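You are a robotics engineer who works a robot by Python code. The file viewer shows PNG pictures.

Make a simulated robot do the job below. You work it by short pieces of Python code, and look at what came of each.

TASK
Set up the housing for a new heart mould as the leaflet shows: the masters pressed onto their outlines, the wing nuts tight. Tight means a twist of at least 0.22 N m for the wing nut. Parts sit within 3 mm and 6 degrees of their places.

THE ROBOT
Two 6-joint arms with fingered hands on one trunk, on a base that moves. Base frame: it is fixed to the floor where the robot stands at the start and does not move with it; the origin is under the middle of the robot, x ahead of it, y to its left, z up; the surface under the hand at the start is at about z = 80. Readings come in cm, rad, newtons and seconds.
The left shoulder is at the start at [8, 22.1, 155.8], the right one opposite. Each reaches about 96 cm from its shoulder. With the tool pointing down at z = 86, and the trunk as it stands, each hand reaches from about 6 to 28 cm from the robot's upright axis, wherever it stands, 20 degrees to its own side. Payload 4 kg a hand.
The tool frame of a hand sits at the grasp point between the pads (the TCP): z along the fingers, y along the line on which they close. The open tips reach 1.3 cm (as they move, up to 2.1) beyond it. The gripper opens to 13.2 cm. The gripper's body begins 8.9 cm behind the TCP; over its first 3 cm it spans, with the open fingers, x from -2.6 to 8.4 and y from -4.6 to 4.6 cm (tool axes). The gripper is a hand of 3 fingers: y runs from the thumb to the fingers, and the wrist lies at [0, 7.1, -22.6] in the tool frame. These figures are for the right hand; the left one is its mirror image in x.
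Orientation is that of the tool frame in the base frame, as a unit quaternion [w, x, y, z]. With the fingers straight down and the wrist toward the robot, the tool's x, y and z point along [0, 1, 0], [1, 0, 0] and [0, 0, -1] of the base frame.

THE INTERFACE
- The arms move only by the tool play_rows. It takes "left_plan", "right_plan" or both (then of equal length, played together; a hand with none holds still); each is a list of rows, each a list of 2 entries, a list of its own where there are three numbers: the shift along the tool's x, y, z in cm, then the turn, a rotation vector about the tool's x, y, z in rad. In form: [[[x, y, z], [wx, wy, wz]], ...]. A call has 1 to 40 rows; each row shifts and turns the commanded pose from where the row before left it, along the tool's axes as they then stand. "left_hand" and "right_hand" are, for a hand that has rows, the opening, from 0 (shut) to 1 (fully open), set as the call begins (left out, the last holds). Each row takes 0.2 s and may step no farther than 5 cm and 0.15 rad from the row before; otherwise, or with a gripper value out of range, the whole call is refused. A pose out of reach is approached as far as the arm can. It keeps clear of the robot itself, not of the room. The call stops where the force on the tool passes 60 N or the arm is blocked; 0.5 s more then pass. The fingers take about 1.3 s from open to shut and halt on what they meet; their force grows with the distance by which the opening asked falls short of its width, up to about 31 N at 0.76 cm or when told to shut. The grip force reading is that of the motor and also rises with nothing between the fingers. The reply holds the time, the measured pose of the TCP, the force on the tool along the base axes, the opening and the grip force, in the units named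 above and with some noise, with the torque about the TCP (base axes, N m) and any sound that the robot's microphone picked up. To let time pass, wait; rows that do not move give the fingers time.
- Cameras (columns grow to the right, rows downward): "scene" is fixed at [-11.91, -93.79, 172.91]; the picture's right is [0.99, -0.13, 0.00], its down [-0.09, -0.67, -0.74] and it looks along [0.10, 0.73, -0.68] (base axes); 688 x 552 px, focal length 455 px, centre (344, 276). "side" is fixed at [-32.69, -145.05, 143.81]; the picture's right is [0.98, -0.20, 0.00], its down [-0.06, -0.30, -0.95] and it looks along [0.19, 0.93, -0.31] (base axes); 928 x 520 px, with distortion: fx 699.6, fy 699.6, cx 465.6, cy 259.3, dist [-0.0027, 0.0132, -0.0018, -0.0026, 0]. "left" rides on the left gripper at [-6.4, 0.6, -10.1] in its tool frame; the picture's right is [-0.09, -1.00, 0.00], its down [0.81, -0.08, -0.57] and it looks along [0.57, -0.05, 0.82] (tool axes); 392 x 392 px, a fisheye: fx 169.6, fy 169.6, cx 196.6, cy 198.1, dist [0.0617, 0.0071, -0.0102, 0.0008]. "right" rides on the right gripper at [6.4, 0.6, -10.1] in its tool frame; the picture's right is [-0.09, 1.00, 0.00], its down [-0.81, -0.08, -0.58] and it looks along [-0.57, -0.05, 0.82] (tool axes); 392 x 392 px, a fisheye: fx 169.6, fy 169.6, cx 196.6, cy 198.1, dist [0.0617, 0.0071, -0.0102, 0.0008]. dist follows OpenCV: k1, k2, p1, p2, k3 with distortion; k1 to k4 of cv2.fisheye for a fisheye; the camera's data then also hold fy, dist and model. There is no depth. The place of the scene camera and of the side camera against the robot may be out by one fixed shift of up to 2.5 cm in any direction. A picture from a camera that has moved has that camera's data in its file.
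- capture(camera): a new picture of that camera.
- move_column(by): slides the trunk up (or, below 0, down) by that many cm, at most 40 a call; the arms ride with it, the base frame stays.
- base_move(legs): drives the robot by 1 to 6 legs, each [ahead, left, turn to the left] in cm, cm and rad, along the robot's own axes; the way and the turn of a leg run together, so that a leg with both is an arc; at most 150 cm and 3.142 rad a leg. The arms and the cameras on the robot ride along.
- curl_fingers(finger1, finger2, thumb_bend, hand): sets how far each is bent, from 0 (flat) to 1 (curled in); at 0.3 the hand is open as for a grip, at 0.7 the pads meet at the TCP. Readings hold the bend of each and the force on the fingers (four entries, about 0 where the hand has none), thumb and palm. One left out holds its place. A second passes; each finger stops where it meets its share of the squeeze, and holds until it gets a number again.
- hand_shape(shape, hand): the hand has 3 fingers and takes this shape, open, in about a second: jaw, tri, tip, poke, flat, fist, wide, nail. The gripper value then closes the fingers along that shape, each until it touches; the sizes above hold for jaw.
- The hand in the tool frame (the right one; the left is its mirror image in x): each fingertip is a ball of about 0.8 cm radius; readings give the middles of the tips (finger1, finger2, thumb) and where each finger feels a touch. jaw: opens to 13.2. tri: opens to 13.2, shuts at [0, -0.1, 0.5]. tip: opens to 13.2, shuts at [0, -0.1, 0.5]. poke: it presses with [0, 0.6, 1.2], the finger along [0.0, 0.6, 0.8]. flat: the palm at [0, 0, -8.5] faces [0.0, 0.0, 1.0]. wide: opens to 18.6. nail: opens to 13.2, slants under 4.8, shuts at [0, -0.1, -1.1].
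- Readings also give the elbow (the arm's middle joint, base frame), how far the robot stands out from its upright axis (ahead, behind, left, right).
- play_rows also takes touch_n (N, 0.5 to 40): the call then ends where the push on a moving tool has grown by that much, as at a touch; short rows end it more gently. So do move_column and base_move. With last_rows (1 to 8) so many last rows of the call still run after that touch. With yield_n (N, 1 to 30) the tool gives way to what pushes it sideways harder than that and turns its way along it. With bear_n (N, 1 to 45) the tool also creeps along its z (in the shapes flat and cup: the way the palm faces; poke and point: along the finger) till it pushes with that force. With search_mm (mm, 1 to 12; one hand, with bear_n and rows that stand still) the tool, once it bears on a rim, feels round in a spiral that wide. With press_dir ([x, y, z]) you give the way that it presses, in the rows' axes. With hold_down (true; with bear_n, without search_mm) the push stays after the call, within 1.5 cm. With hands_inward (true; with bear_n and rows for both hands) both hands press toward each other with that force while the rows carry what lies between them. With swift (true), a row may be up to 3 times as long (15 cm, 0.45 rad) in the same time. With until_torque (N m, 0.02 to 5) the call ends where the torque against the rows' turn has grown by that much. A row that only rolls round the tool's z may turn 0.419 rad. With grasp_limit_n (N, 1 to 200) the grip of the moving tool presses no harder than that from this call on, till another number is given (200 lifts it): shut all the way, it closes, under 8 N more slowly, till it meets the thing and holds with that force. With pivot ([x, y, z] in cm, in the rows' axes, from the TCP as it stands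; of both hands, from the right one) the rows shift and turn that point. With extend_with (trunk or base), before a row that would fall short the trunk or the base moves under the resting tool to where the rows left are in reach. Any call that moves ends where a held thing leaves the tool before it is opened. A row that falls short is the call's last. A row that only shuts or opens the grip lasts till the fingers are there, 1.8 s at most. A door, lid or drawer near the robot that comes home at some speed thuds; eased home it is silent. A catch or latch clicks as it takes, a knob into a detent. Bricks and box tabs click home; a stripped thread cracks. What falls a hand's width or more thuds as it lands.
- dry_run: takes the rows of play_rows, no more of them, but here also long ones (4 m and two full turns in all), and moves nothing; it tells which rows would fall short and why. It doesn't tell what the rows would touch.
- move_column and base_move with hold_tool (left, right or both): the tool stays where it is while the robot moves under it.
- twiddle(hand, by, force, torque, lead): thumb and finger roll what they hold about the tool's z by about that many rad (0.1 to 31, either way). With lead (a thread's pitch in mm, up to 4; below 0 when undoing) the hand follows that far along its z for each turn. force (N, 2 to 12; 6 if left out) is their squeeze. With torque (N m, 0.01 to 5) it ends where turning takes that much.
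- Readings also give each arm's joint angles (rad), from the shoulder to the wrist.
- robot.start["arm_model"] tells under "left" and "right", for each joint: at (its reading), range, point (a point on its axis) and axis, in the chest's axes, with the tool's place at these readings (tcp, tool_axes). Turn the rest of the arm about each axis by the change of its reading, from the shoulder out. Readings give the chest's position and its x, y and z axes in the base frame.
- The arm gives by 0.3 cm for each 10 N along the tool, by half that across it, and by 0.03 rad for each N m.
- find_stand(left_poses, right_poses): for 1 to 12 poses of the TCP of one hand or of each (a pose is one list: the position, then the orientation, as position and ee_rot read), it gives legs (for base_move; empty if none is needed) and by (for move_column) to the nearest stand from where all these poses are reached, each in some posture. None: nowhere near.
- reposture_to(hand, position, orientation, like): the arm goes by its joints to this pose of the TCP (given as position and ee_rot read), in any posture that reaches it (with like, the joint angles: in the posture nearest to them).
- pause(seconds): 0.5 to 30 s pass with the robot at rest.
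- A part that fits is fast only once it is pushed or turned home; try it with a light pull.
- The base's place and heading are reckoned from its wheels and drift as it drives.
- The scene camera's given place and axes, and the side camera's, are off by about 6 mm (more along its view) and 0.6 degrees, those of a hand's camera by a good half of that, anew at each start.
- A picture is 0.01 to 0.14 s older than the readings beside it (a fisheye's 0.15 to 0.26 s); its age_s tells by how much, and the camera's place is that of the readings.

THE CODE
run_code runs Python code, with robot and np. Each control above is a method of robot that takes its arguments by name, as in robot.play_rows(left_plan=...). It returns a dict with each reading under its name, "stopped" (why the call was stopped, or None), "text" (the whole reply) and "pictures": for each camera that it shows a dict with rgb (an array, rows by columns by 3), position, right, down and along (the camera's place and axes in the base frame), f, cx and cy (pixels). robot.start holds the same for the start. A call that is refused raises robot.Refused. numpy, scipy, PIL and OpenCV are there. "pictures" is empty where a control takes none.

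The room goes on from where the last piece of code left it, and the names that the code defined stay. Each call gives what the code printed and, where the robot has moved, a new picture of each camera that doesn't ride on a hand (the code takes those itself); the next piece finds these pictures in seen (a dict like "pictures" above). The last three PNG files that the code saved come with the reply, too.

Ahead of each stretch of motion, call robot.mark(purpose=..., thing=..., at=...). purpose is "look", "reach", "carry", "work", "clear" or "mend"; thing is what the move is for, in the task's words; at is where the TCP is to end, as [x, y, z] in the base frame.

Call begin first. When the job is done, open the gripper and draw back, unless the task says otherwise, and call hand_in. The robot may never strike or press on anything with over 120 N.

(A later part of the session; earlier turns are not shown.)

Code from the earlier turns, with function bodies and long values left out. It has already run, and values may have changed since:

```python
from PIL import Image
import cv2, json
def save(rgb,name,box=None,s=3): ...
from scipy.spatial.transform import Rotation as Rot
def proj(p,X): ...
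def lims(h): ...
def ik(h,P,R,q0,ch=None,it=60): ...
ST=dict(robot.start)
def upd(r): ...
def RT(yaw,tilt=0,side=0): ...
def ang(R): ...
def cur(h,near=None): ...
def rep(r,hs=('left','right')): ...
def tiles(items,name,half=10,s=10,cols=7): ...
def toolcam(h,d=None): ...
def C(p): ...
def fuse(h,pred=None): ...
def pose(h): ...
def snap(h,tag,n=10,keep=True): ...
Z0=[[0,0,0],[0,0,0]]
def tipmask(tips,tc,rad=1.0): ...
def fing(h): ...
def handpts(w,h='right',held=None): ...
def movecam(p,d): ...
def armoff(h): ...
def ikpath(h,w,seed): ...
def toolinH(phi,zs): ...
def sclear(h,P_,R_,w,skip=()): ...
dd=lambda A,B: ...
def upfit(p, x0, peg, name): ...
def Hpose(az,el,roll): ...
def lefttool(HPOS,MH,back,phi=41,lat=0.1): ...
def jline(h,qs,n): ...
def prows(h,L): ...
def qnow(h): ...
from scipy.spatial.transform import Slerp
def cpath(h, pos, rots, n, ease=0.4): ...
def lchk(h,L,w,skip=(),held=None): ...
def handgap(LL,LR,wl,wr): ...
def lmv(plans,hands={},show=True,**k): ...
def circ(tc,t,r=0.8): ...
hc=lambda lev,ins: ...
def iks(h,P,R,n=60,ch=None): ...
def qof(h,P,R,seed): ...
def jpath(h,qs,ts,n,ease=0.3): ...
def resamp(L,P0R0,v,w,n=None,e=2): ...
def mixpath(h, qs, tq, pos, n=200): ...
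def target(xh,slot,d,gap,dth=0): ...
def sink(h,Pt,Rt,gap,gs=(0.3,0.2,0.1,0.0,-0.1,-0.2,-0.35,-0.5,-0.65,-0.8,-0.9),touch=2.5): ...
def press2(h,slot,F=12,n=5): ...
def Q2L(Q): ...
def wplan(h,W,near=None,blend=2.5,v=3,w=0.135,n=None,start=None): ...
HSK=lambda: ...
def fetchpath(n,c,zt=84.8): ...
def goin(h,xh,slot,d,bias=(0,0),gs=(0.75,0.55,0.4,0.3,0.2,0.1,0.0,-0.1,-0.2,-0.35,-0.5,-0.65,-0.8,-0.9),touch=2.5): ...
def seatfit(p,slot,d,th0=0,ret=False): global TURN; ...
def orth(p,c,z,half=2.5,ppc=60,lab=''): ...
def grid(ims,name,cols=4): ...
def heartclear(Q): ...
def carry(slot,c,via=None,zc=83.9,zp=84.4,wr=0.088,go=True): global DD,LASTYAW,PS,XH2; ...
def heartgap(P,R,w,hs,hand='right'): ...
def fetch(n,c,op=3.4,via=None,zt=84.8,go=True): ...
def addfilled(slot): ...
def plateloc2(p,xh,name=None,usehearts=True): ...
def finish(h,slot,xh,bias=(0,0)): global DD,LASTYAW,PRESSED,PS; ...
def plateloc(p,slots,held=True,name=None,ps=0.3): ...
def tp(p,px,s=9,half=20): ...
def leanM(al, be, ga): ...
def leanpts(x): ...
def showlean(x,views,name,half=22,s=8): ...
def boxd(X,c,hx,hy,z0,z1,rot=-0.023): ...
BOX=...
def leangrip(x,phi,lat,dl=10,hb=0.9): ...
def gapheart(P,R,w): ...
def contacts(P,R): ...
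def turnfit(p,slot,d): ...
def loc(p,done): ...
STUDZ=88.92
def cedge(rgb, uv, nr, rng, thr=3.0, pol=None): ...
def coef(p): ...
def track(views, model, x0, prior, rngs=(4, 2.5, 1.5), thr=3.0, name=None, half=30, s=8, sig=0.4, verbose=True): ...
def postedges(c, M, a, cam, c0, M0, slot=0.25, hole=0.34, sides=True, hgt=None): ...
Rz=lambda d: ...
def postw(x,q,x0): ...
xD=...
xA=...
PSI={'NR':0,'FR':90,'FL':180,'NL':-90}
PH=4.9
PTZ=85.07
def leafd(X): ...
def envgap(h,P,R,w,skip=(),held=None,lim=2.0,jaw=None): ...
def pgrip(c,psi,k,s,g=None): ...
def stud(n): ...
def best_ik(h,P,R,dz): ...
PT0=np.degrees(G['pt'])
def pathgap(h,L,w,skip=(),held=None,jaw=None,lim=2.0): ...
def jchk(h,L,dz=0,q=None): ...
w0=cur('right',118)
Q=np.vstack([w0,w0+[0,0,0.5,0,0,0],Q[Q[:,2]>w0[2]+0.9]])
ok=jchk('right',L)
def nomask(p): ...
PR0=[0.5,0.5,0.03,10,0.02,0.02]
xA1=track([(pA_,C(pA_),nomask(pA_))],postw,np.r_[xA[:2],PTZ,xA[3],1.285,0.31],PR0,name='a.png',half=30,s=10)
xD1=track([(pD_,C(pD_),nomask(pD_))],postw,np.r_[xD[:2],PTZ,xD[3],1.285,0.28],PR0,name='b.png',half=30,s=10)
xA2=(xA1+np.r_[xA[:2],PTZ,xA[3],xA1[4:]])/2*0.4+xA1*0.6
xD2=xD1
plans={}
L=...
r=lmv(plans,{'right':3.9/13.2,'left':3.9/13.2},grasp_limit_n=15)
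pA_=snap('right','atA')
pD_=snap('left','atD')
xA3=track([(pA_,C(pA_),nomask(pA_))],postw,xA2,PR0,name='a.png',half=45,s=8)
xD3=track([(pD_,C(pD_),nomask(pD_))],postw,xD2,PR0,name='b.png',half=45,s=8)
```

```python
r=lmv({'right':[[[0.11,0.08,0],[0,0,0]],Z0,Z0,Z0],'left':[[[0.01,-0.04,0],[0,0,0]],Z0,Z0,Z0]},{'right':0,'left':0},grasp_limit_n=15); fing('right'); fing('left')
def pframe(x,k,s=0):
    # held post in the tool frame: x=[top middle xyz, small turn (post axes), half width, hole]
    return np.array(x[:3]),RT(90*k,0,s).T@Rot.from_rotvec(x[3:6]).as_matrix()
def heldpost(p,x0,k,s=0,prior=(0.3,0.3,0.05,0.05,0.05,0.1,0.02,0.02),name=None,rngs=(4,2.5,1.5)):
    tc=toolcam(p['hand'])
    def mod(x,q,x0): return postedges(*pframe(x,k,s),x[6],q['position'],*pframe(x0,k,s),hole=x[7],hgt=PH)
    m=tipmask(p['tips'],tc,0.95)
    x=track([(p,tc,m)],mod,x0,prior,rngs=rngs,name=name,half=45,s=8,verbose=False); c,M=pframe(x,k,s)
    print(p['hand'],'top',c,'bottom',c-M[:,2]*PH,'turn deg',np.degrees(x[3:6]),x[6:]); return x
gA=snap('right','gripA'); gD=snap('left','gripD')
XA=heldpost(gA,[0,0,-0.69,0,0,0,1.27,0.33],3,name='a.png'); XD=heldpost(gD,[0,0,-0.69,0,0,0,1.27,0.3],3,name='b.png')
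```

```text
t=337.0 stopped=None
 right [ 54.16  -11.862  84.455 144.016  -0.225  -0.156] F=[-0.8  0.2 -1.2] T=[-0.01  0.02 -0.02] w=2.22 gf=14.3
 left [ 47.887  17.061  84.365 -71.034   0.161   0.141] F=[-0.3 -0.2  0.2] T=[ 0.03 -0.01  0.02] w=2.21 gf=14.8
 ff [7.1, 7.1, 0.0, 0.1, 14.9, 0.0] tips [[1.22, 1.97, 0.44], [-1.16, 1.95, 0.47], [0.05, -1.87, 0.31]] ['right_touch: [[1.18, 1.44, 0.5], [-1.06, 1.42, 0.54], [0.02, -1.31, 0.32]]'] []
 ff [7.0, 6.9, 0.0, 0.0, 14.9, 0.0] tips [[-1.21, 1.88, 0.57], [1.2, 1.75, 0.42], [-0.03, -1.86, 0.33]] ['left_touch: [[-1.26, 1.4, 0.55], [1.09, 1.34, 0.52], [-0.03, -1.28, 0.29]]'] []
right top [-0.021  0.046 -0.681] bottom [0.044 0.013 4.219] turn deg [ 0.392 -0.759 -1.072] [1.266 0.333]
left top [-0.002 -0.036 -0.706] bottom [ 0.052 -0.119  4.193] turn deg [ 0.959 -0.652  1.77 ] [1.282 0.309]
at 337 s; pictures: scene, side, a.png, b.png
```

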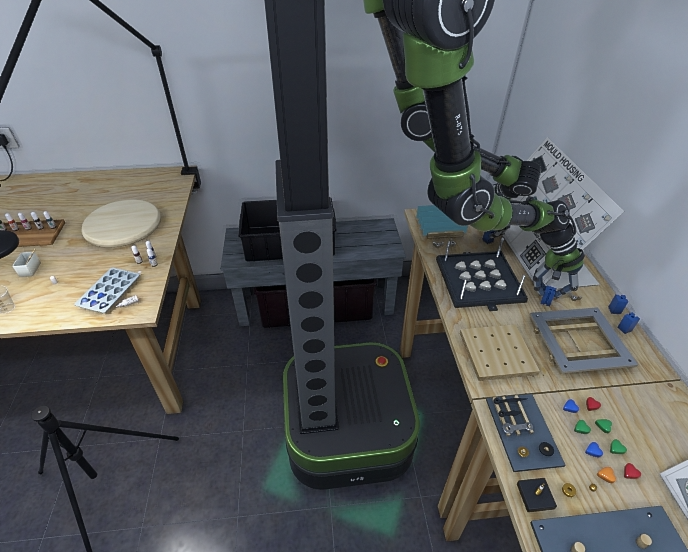

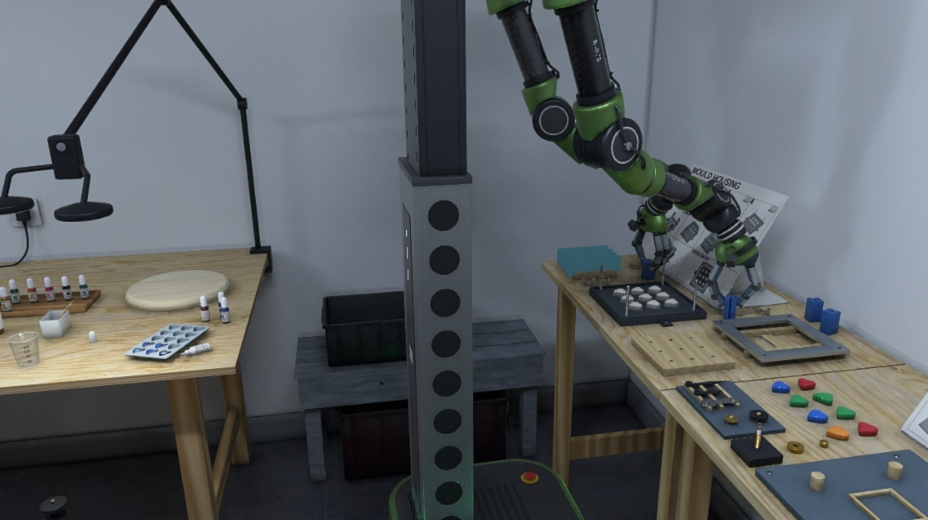

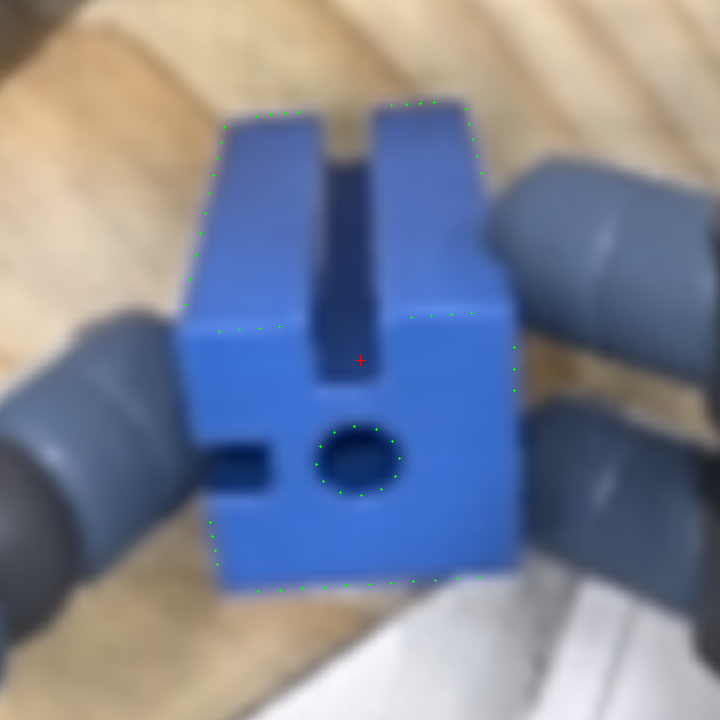

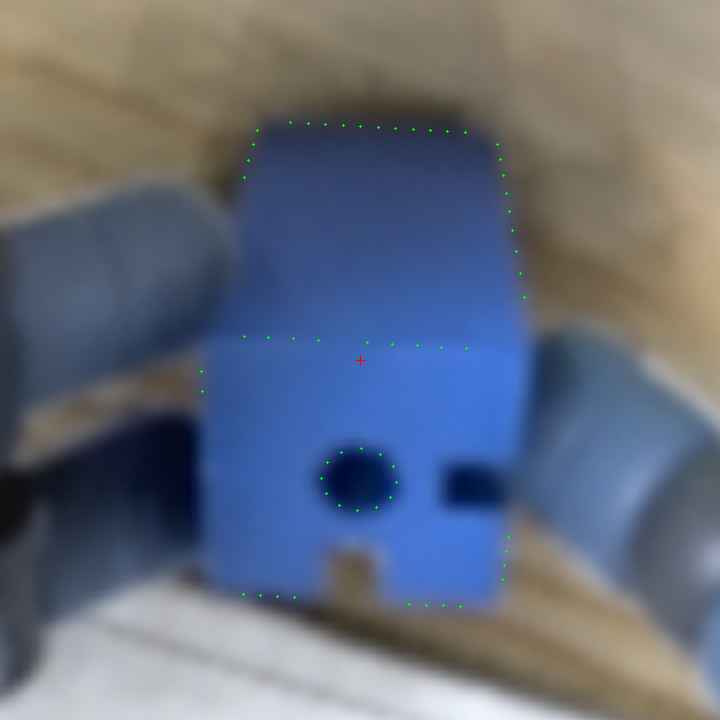

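```python
def ptarget(x,k,s,st,d,gap):
    c,M=pframe(x,k,s); R=Rz(PSI[st]+PT0-np.degrees(d[5]))@M.T; b=c-M[:,2]*PH
    return np.r_[stud(st)-d[:2],STUDZ+gap-d[2]]-R@b,R
HPOST=lambda x,k,s=0:[np.r_[c-M[:,2]*t,1.75] for c,M in[pframe(x,k,s)] for t in(1.2,2.5,3.7)]
PtA,RtA=ptarget(XA,3,0,'NL',np.array([-0.04,-0.06,0,0,0,0]),0.8); PtD,RtD=ptarget(XD,3,0,'FL',np.array([-0.1,-0.12,0.1,0,0,0]),0.8)
aA=ang(RtA); aA[0]%=360; aD=ang(RtD); print(PtA,aA,PtD,aD)
w0=cur('right',144); QR=wplan('right',[w0+[0,0,3,0,0,0],[52.5,-11,94.5,148,0,0],[41,-2,95.3,163,0,0],np.r_[PtA[:2]+[0.3,-0.3],PtA[2]+1,aA],np.r_[PtA,aA]],near=144,blend=2,v=2.2,w=0.1)
w0=cur('left',-71); QL=wplan('left',[w0+[0,0,1.3,0,0,0],[47.7,16.8,87,-50,3,0],[47,16.3,89.5,-5,9,0],[46.8,15,92.5,45,7,0],[46.9,12,94.8,75,1,0],np.r_[PtD[:2]+[0,0.4],PtD[2]+0.9,aD],np.r_[PtD,aD]],near=-71,blend=2,v=2.2,w=0.12)
LR,LL=Q2L(QR),Q2L(QL); N=max(len(LR),len(LL))+2
QR=wplan('right',[cur('right',144)+[0,0,3,0,0,0],[52.5,-11,94.5,148,0,0],[41,-2,95.3,163,0,0],np.r_[PtA[:2]+[0.3,-0.3],PtA[2]+1,aA],np.r_[PtA,aA]],near=144,blend=2,v=2.2,w=0.1,n=N-2); LR=Q2L(QR)
LR+=[LR[-1]]*(N-len(LR)); LL+=[LL[-1]]*(N-len(LL))
BOX.pop('pA'); BOX.pop('pD')
ok=jchk('right',LR)&jchk('left',LL); print(pathgap('right',LR[1:],2.3,held=HPOST(XA,3)),pathgap('left',LL[1:],2.3,held=HPOST(XD,3)),handgap(LL,LR,2.3,2.3).round(1))
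print(robot.dry_run(left_plan=prows('left',LL),right_plan=prows('right',LR))['text'])
```

```text
[30.677  7.74  93.939] [179.737   0.385  -0.763] [47.096  7.477 93.814] [86.898  0.969 -0.637]
right n 28 bad [] margins [0.783 1.02  0.837 2.143 0.735 0.912] end [-1.084 -0.119  1.684 -0.627 -1.258 -1.944] dq 0.08
left n 28 bad [] margins [1.598 1.203 0.97  2.181 0.03  1.335] end [-0.2    0.055  1.497  0.677 -1.458  1.667] dq 0.12
{'table': 1.7, 'leaflet': 1.9, 'rodFR': 1.5, 'rodNL': -0.1} {'table': 1.1, 'rodFL': -0.2} [ 6.2  6.8  7.4  8.2  9.   9.8 10.4 10.6 10.6 10.6 10.4  9.7  8.9  8.2  8.   8.   7.5  6.7  6.   5.6  4.6  4.1  4.7  6.1  6.7  7.   7.   7. ]
every row is in reach
left fingertips at the last pose, as now bent (base frame): [[48.5, 9.3, 93.4], [46.1, 9.3, 93.4], [47.1, 5.6, 93.5]]
right fingertips at the last pose, as now bent (base frame): [[28.6, 6.6, 93.3], [28.7, 9.0, 93.3], [32.4, 7.8, 93.5]]
at 337 s; pictures: scene, side
```

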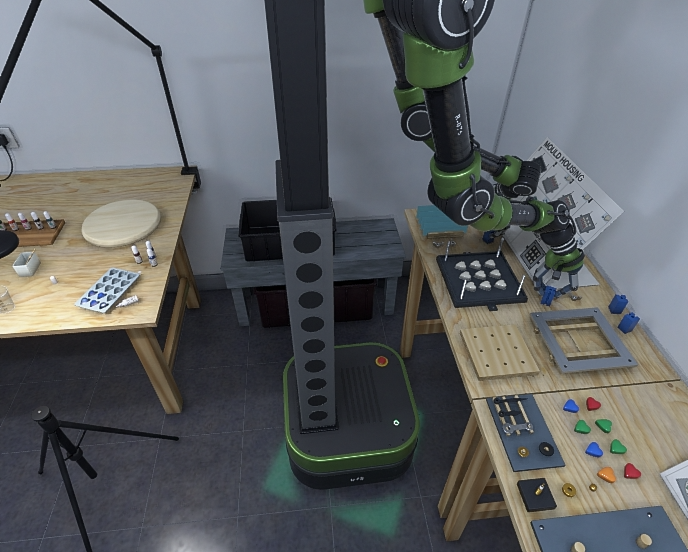

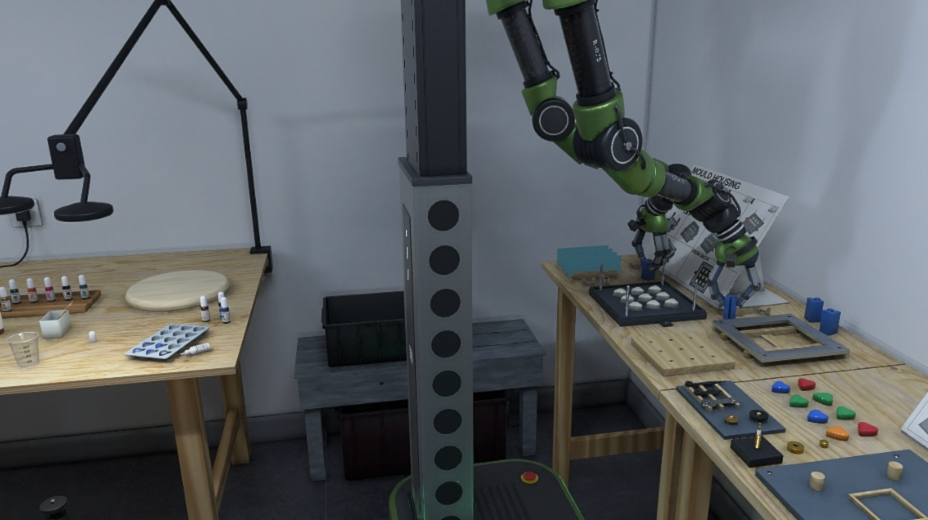

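```python
robot.mark(purpose='carry',thing='corner posts',at=[PtA[0],PtA[1],85.9])
r=lmv({'left':LL,'right':LR}); fing('right'); fing('left')
hA=snap('right','hovNL'); hD=snap('left','hovFL')
XA2=heldpost(hA,XA,3,name='a.png'); XD2=heldpost(hD,XD,3,name='b.png')
Image.fromarray(np.clip(np.hstack([hD['rgb'],hA['rgb']]),0,255).astype(np.uint8)).resize((1880,940),Image.BICUBIC).save('c.png')
```

```text
t=343.0 stopped=None
 left [47.127  7.426 93.77  86.818  1.009 -0.548] F=[ 0.3 -0.5 -0.4] T=[0.01 0.02 0.  ] w=2.21 gf=15.2
 right [ 30.646   7.696  93.879 179.681   0.415  -0.596] F=[ 0.6 -0.2 -0.5] T=[-0.01  0.    0.04] w=1.94 gf=14.9
 ff [5.8, 5.5, 0.0, 0.0, 42.8, 0.1] tips [[1.23, 1.62, 0.39], [-1.26, 1.52, 0.44], [-0.02, -1.64, 0.35]] ['right_touch: [[1.15, 1.01, 0.39], [-1.03, 0.97, 0.37], [0.01, -1.57, 0.34]]'] []
 ff [7.3, 7.1, 0.0, 0.0, 15.4, 0.0] tips [[-1.21, 1.88, 0.57], [1.2, 1.75, 0.42], [-0.03, -1.86, 0.33]] ['left_touch: [[-1.24, 1.26, 0.44], [1.06, 1.29, 0.5], [0.05, -1.3, 0.41]]'] []
right top [-0.173 -0.191 -0.684] bottom [-0.123  0.181  4.202] turn deg [-4.371 -0.466  3.055] [1.314 0.339]
left top [ 0.058 -0.02  -0.707] bottom [-0.026 -0.146  4.19 ] turn deg [1.496 0.959 1.821] [1.278 0.302]
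at 343 s; pictures: scene, side, a.png, b.png, c.png
```

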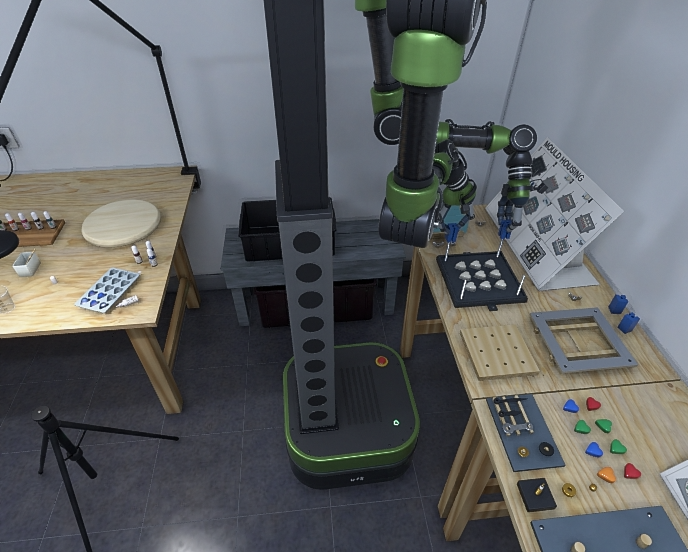

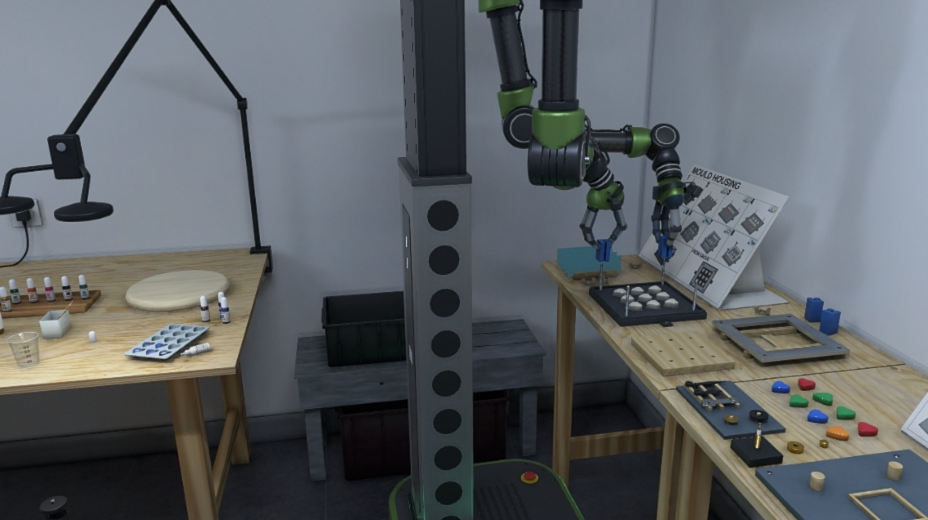

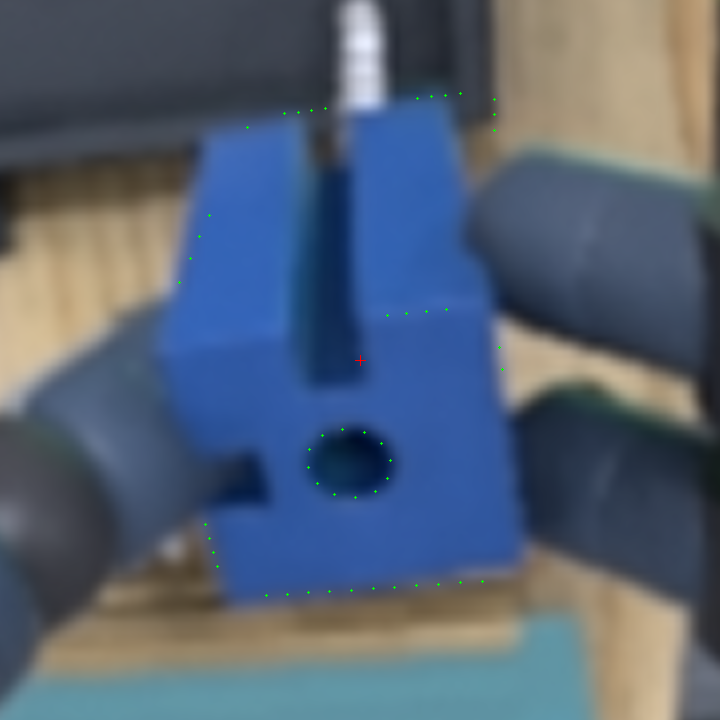

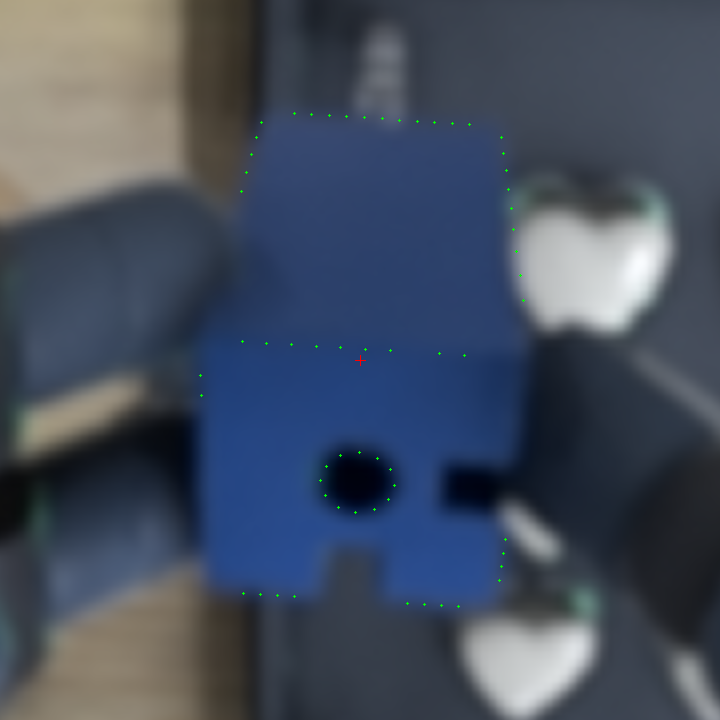

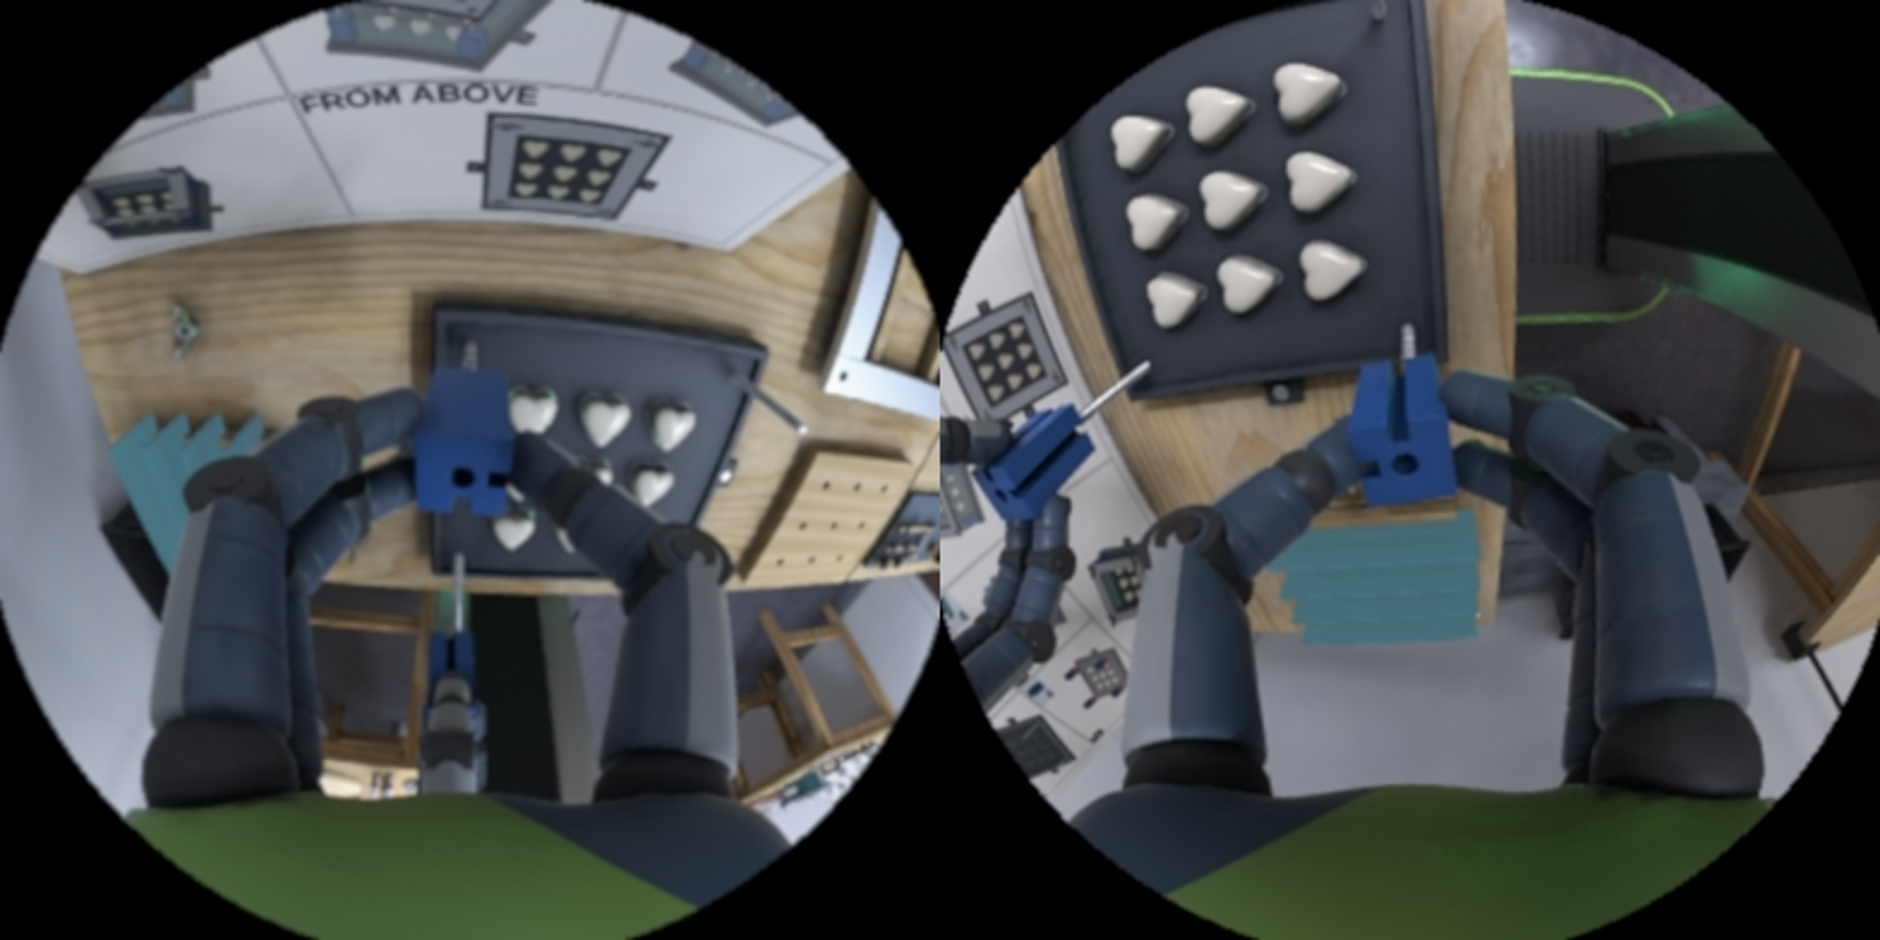

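```python
XA2=heldpost(hA,[-0.12,-0.25,-0.68,0,0,np.radians(5),1.27,0.335],3,prior=(0.3,0.3,0.05,0.03,0.03,0.1,0.005,0.01),name='a.png',rngs=(2.5,2,1.2))
def studmodel(st,cam,z0=81.75,z1=STUDZ-0.3,r=0.29,n=8):
    c=stud(st); v=cam[:2]-c; v=v/np.linalg.norm(v); t=np.array([-v[1],v[0]]); X=[];T=[]
    for sg in(1,-1):
        for z in np.linspace(z0,z1,n): X.append(np.r_[c+sg*r*t,z]); T.append([0,0,1.])
    return np.array(X),np.array(T)
for p,st,x_ in[(hA,'NL',XA2),(hD,'FL',XD2)]:
    d=plateloc2(p,None); q=movecam(p,d)
    tiles([(p,proj(q,np.r_[stud(st),83]),st,proj(q,studmodel(st,q['position'],81.65,85.5)[0]),proj(q,np.r_[stud(st),81.65]))],'b.png' if st=='NL' else 'c.png',half=16,s=20,cols=1)
    if st=='NL': dA=d
    else: dD=d
```

```text
right top [-0.088 -0.162 -0.841] bottom [-0.083 -0.338  4.055] turn deg [ 2.059 -0.105  2.372] [1.271 0.334]
hand offset [-0.218 -0.007 -0.064] [ 0.022  0.019 -0.01 ] [28, 15, 27, 24, 25, 28, 19, 4, 7] med 0.06
hand offset [-0.057  0.04  -0.016] [ 0.008 -0.    -0.014] [28, 30, 15, 18, 33] med 0.06
at 343 s; pictures: a.png, b.png, c.png
```

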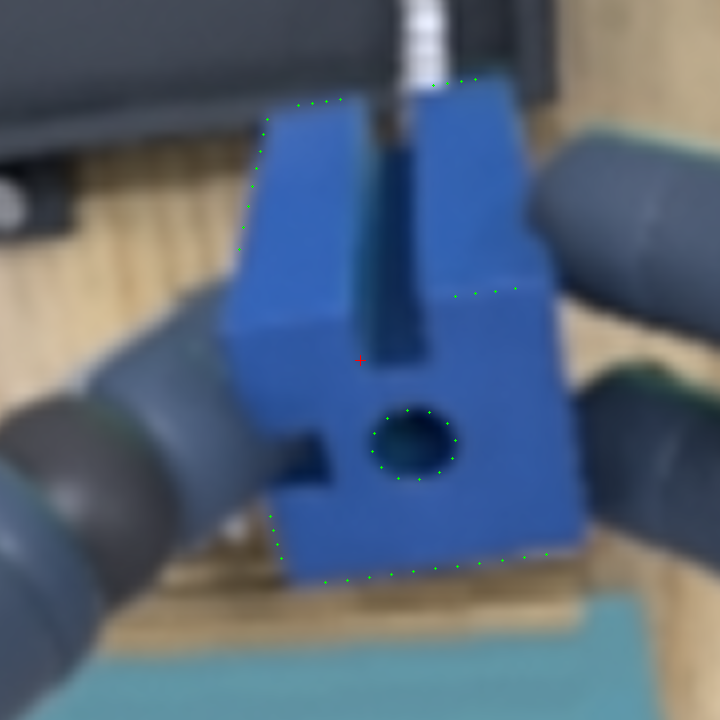

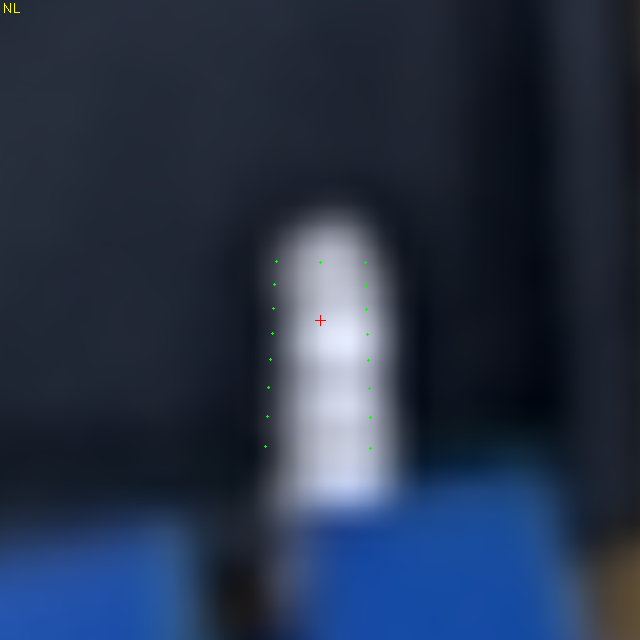

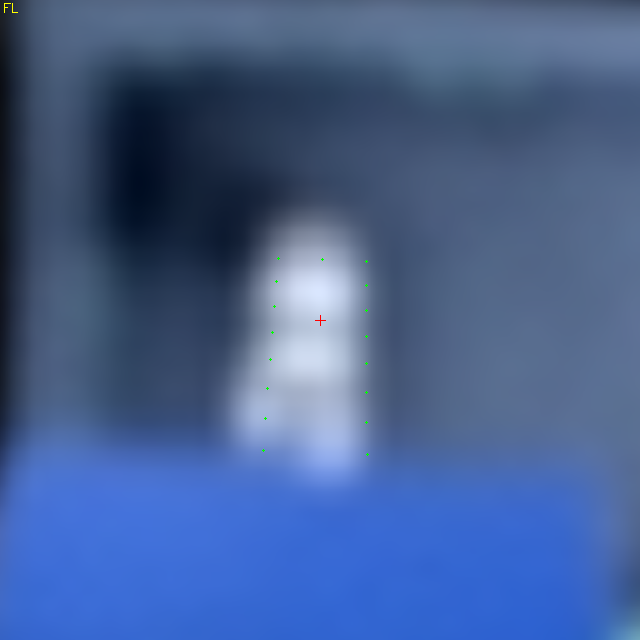

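```python
import inspect
print(XA2,XD2,dA,dD,cur('left'),cur('right'))
print(ST['text'])
```

```text
[-0.088 -0.162 -0.841  0.036 -0.002  0.041  1.271  0.334] [ 0.058 -0.02  -0.707  0.026  0.017  0.032  1.278  0.302] [-0.218 -0.007 -0.064  0.     0.    -0.   ] [-0.057  0.04  -0.016  0.    -0.    -0.   ] [47.127  7.426 93.77  86.818  1.009 -0.548] [ 30.646   7.696  93.879 179.681   0.415  -0.596]
t: 343.0
left_position: [47.19, 7.47, 93.75]
left_ee_rot: [0.004, 0.028, 1.0, 0.009]
left_contact_force: [0.3, -0.5, -0.4]
left_mean force: [0.15, -0.2, -0.68]
left_wrist_torque: [0.01, 0.02, 0.0]
left_width: 2.21
left_finger_force: 15.2
left_shape: jaw
left_bend: [0.64, 0.64, 0.63]
left_finger forces: [7.3, 7.1, 0.0, 0.0, 15.4, 0.0]
left_fingertips: [[-1.21, 1.88, 0.57], [1.2, 1.75, 0.42], [-0.03, -1.86, 0.33]]
left_touch: [[-1.24, 1.26, 0.44], [1.06, 1.29, 0.5], [0.05, -1.3, 0.41]]
left_joint angles: [-0.201, 0.056, 0.0, 1.492, 0.675, -1.456, 1.66]
left_elbow: [13.8, 20.65, 121.21]
right_position: [30.57, 7.79, 93.78]
right_ee_rot: [0.0, -0.705, 0.709, 0.006]
right_contact_force: [0.6, -0.2, -0.5]
right_mean force: [0.16, 0.0, -0.56]
right_wrist_torque: [-0.01, 0.0, 0.04]
right_width: 1.94
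right_finger_force: 14.9
right_shape: jaw
right_bend: [0.66, 0.66, 0.65]
right_finger forces: [5.8, 5.5, 0.0, 0.0, 42.8, 0.1]
right_fingertips: [[1.23, 1.62, 0.39], [-1.26, 1.52, 0.44], [-0.02, -1.64, 0.35]]
right_touch: [[1.15, 1.01, 0.39], [-1.03, 0.97, 0.37], [0.01, -1.57, 0.34]]
right_joint angles: [-1.089, -0.117, 0.0, 1.676, -0.634, -1.258, -1.936]
right_elbow: [7.78, -22.79, 120.68]
left joints allow a turn about the tool's z of: [1.047, -1.047]
right joints allow a turn about the tool's z of: [0.349, -0.698]
trunk travel left (down, up): [-83.6, 0.4]
robot x, y, heading: [-0.24, -0.15, -0.0]
stands out: [56.0, 29.0, 30.6, 31.7]
chest position: [0.11, 0.08, 158.43]
chest axes: [[1.0, 0.0, -0.0015], [0.0, 1.0, -0.0003], [0.0015, 0.0003, 1.0]]
at 343 s; pictures: none, as the robot has not moved
```

```python
def up(im,k): return cv2.resize(np.clip(im,0,255).astype(np.uint8),None,fx=k,fy=k,interpolation=cv2.INTER_CUBIC)
Image.fromarray(np.hstack([up(hA['rgb'],2),up(hD['rgb'],2)])).save('hov.png')
```

```text
at 343 s; pictures: hov.png
```

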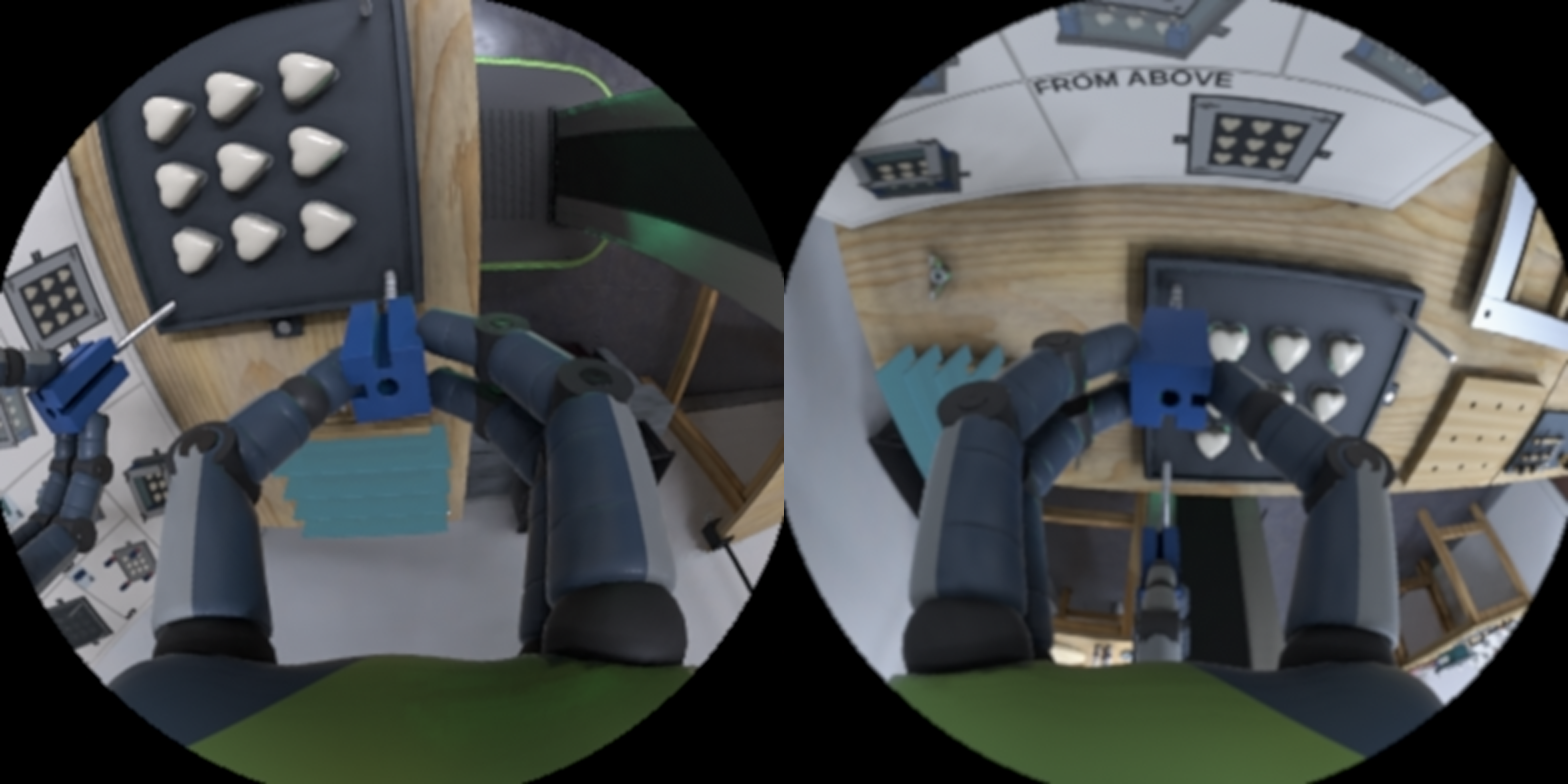

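```python
np.set_printoptions(precision=3,suppress=True)
dAe=dA.copy(); dAe[0]=-0.15; dDe=dD.copy(); dDe[1]=-0.02
for h,x,st,d in(('right',XA2,'NL',dAe),('left',XD2,'FL',dDe)):
    P,R=ptarget(x,3,0,st,d,0.3); P0,R0=pose(h); c,M=pframe(x,3,0)
    print(h,'target',P,ang(R),'now',cur(h),'bottom now',P0+d[:3]+R0@(c-M[:,2]*PH),'stud',stud(st))
qA=movecam(hA,dA); qD=movecam(hD,dD)
def postpts(h,x,d):
    P0,R0=pose(h); c,M=pframe(x,3,0)
    V=np.array([[a,b,z] for a in(-1.28,1.28) for b in(-1.28,1.28) for z in(0,-PH)]); return (V@M.T+c)@R0.T+P0+d[:3]
sp=lambda st:np.array([np.r_[stud(st),z] for z in(81.65,84,86,88,STUDZ)])
tiles([(hD,proj(qD,np.r_[stud('NL'),90]),'A from left cam',proj(qD,postpts('right',XA2,dAe)),proj(qD,sp('NL'))),
       (hA,proj(qA,np.r_[stud('FL'),90]),'D from right cam',proj(qA,postpts('left',XD2,dDe)),proj(qA,sp('FL')))],'x.png',half=35,s=11,cols=2)
```

```text
right target [30.548  7.625 93.349] [176.3     2.06   -0.063] now [ 30.646   7.696  93.879 179.681   0.415  -0.596] bottom now [30.806  7.812 89.758] stud [30.596  7.692]
left target [47.093  7.365 93.428] [86.841  1.48   0.983] now [47.127  7.426 93.77  86.818  1.009 -0.548] bottom now [47.132  7.329 89.562] stud [46.988  7.309]
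at 343 s; pictures: x.png
```

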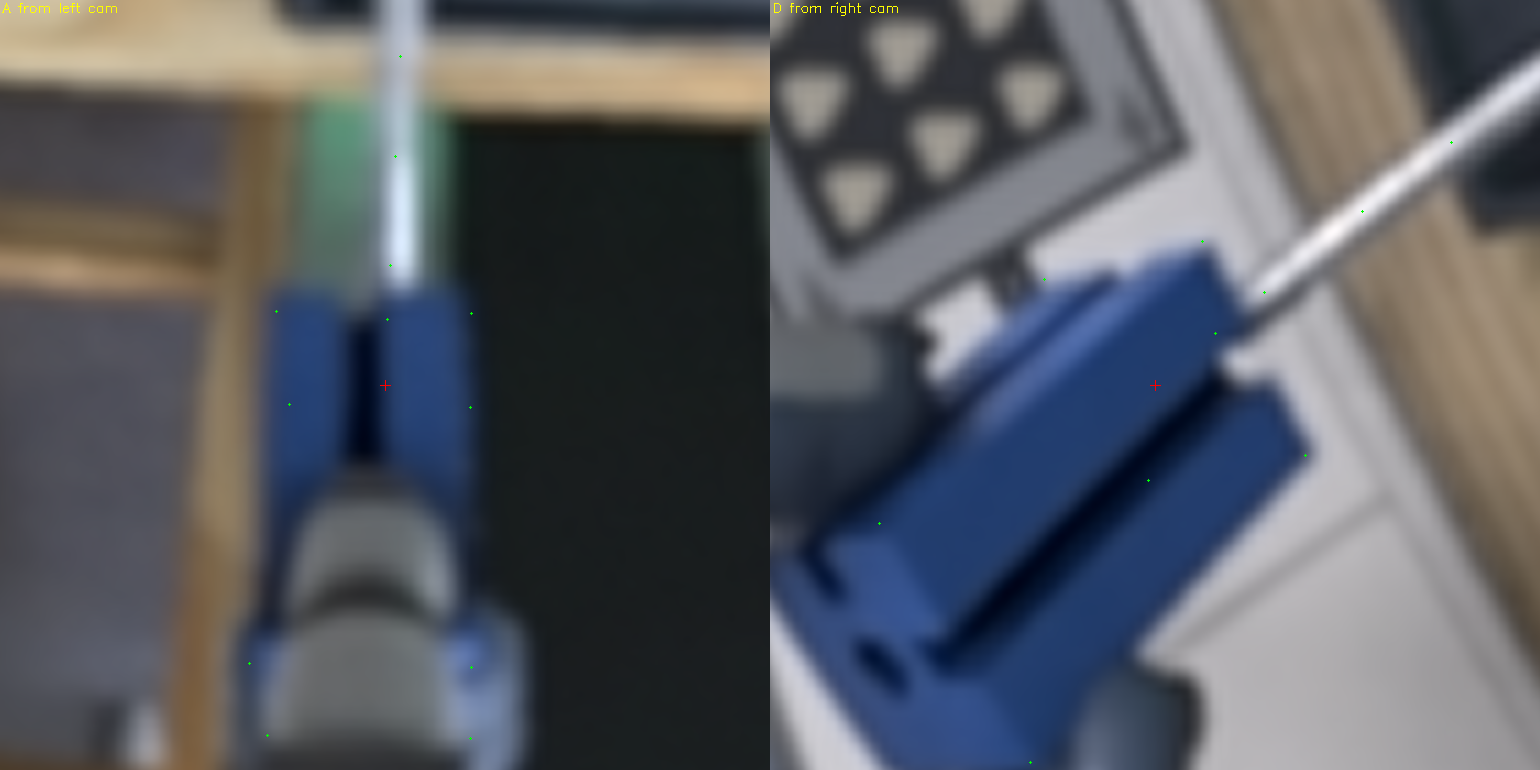

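```python
from scipy.ndimage import map_coordinates
def sampl(p,q,X):
    uv=proj(q,X); a=np.asarray(p['rgb'],float)
    return np.stack([map_coordinates(a[...,k],[uv[...,1],uv[...,0]],order=3,mode='nearest') for k in range(3)],-1)
def vplane(p,q,c,z0,z1,half=2.5,ppc=70,off=0,dirn=None):
    # the picture laid on an upright plane through c that faces the camera
    v=(q['position'][:2]-c) if dirn is None else np.array(dirn,float); v=v/np.linalg.norm(v); t=np.array([-v[1],v[0]])
    u=np.arange(-half,half,1/ppc); z=np.arange(z1,z0,-1/ppc); U,Z=np.meshgrid(u,z)
    X=np.dstack([c[0]+off*v[0]+U*t[0],c[1]+off*v[1]+U*t[1],Z]); im=np.clip(sampl(p,q,X),0,255).astype(np.uint8).copy()
    n=int(half*ppc)
    for k in(-1.3,-0.3,0,0.3,1.3):
        for r in range(0,im.shape[0],14): cv2.circle(im,(n+int(round(k*ppc)),r),1,(255,0,0) if k==0 else (255,255,0),-1)
    return im,t
ims=[]
for p,q,st,dn,off in((hD,qD,'NL',(1,0),0),(hD,qD,'NL',(1,0),1.45),(hA,qA,'FL',None,0),(hA,qA,'FL',(-1,0),1.15)):
    im,t=vplane(p,q,stud(st),81,95,dirn=dn,off=off); ims.append(im); print(st,t,q['position'])
grid(ims,'x.png',4)
```

```text
NL [-0.  1.] [ 53.367   7.317 103.61 ]
NL [-0.  1.] [ 53.367   7.317 103.61 ]
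FL [ 0.31  -0.951] [ 29.88    1.721 103.563]
FL [-0. -1.] [ 29.88    1.721 103.563]
at 343 s; pictures: x.png
```

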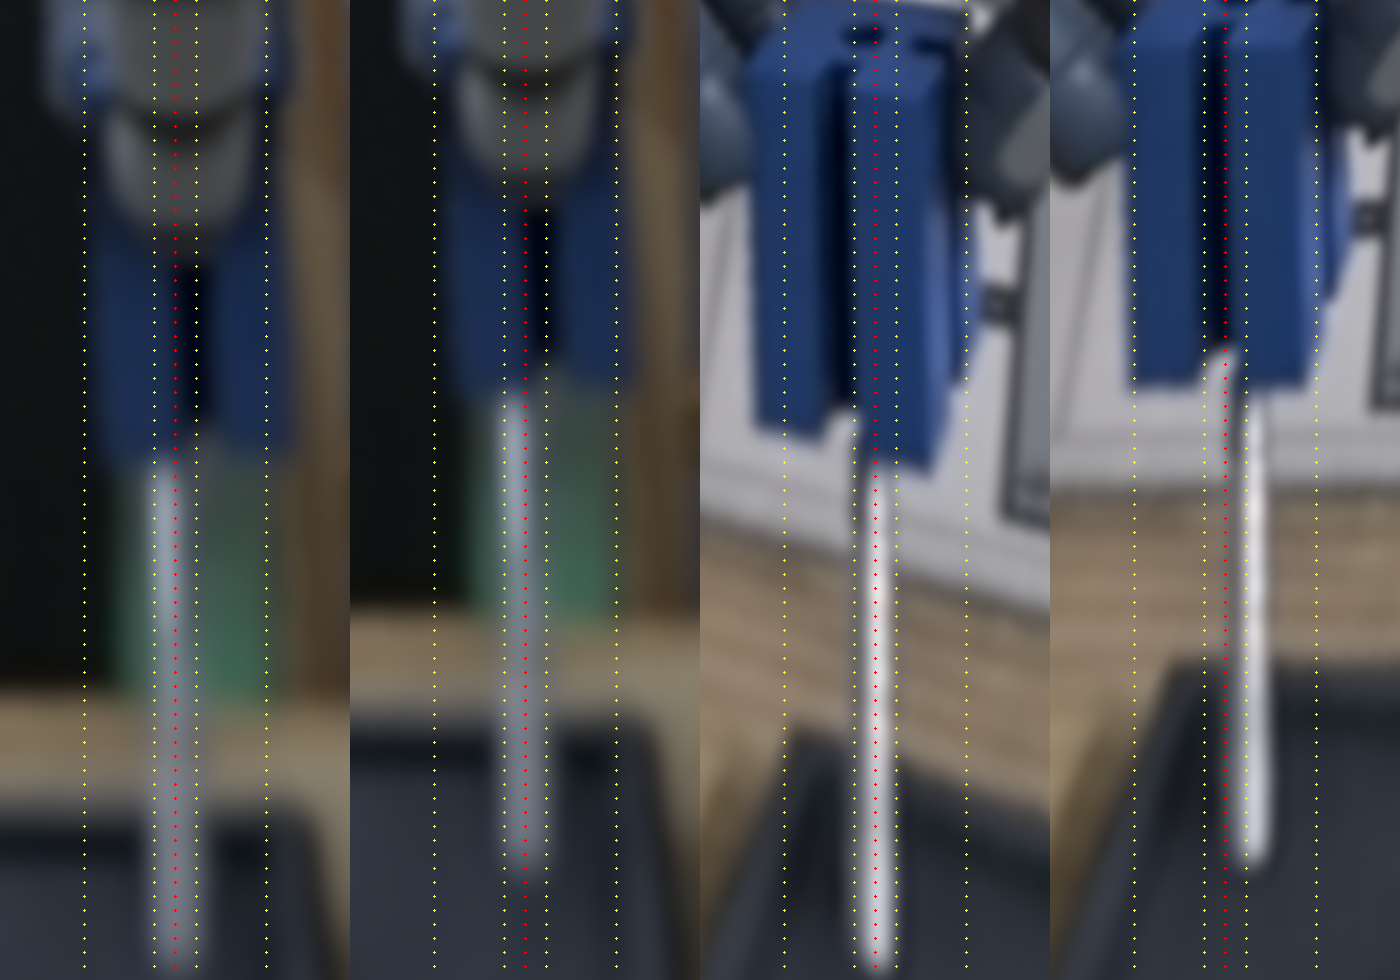

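```python
XA3=XA2.copy(); XA3[:3]=[-0.21,-0.16,-0.69]
PL={}
for h,x,st,d in(('right',XA3,'NL',dAe),('left',XD2,'FL',dDe)):
    P,R=ptarget(x,3,0,st,d,0.25); PL[h]=cpath(h,[(1,P)],[(1,R)],2)+[(P,R)]*2; print(h,P,ang(R)); jchk(h,PL[h])
robot.mark(purpose='carry',thing='corner posts',at=[30.55,7.5,85.85])
r=lmv(PL)
hA=snap('right','hA2'); hD=snap('left','hD2')
dA=plateloc2(hA,None); dD=plateloc2(hD,None)
qA=movecam(hA,dA); qD=movecam(hD,dD)
ims=[]
for p,q,st,dn,off in((hD,qD,'NL',(1,0),0),(hD,qD,'NL',(1,0),1.28),(hA,qA,'FL',None,0),(hA,qA,'FL',(-1,0),1.28)):
    im,t=vplane(p,q,stud(st),81,95,dirn=dn,off=off); ims.append(im)
grid(ims,'x.png',4)
ims=[]
for p,q,st,dn,off in((hA,qA,'NL',(0,-1),0),(hA,qA,'NL',(0,-1),1.28),(hD,qD,'FL',(1,0),0),(hD,qD,'FL',(1,0),1.28)):
    im,t=vplane(p,q,stud(st),81,95,dirn=dn,off=off); ims.append(im)
grid(ims,'x2.png',4)
```

```text
right [30.548  7.502 93.45 ] [176.3     2.06   -0.063]
right n 4 bad [] margins [0.786 1.044 0.901 2.24  0.709 1.078] end [-1.077 -0.099  1.652 -0.616 -1.298 -1.907] dq 0.02
left [47.093  7.365 93.378] [86.841  1.48   0.983]
left n 4 bad [] margins [1.664 1.219 1.092 2.188 0.542 1.324] end [-0.204  0.076  1.458  0.671 -1.465  1.678] dq 0.02
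t=344.1 stopped=None
 right [ 30.581   7.597  93.434 176.409   2.065  -0.007] F=[0.2 0.2 0.8] T=[-0.02  0.03  0.  ] w=1.93 gf=14.9
 left [47.139  7.384 93.373 86.782  1.624  1.033] F=[-0.4  0.2  0.1] T=[ 0.03 -0.01  0.  ] w=2.21 gf=15.0
hand offset [-0.104 -0.035 -0.07 ] [ 0.018  0.023 -0.008] [28, 18, 27, 25, 25, 28, 21, 4, 11] med 0.06
hand offset [-0.062 -0.032 -0.011] [ 0.007  0.006 -0.003] [28, 30, 16, 20, 38] med 0.07
at 344 s; pictures: scene, side, x.png, x2.png
```

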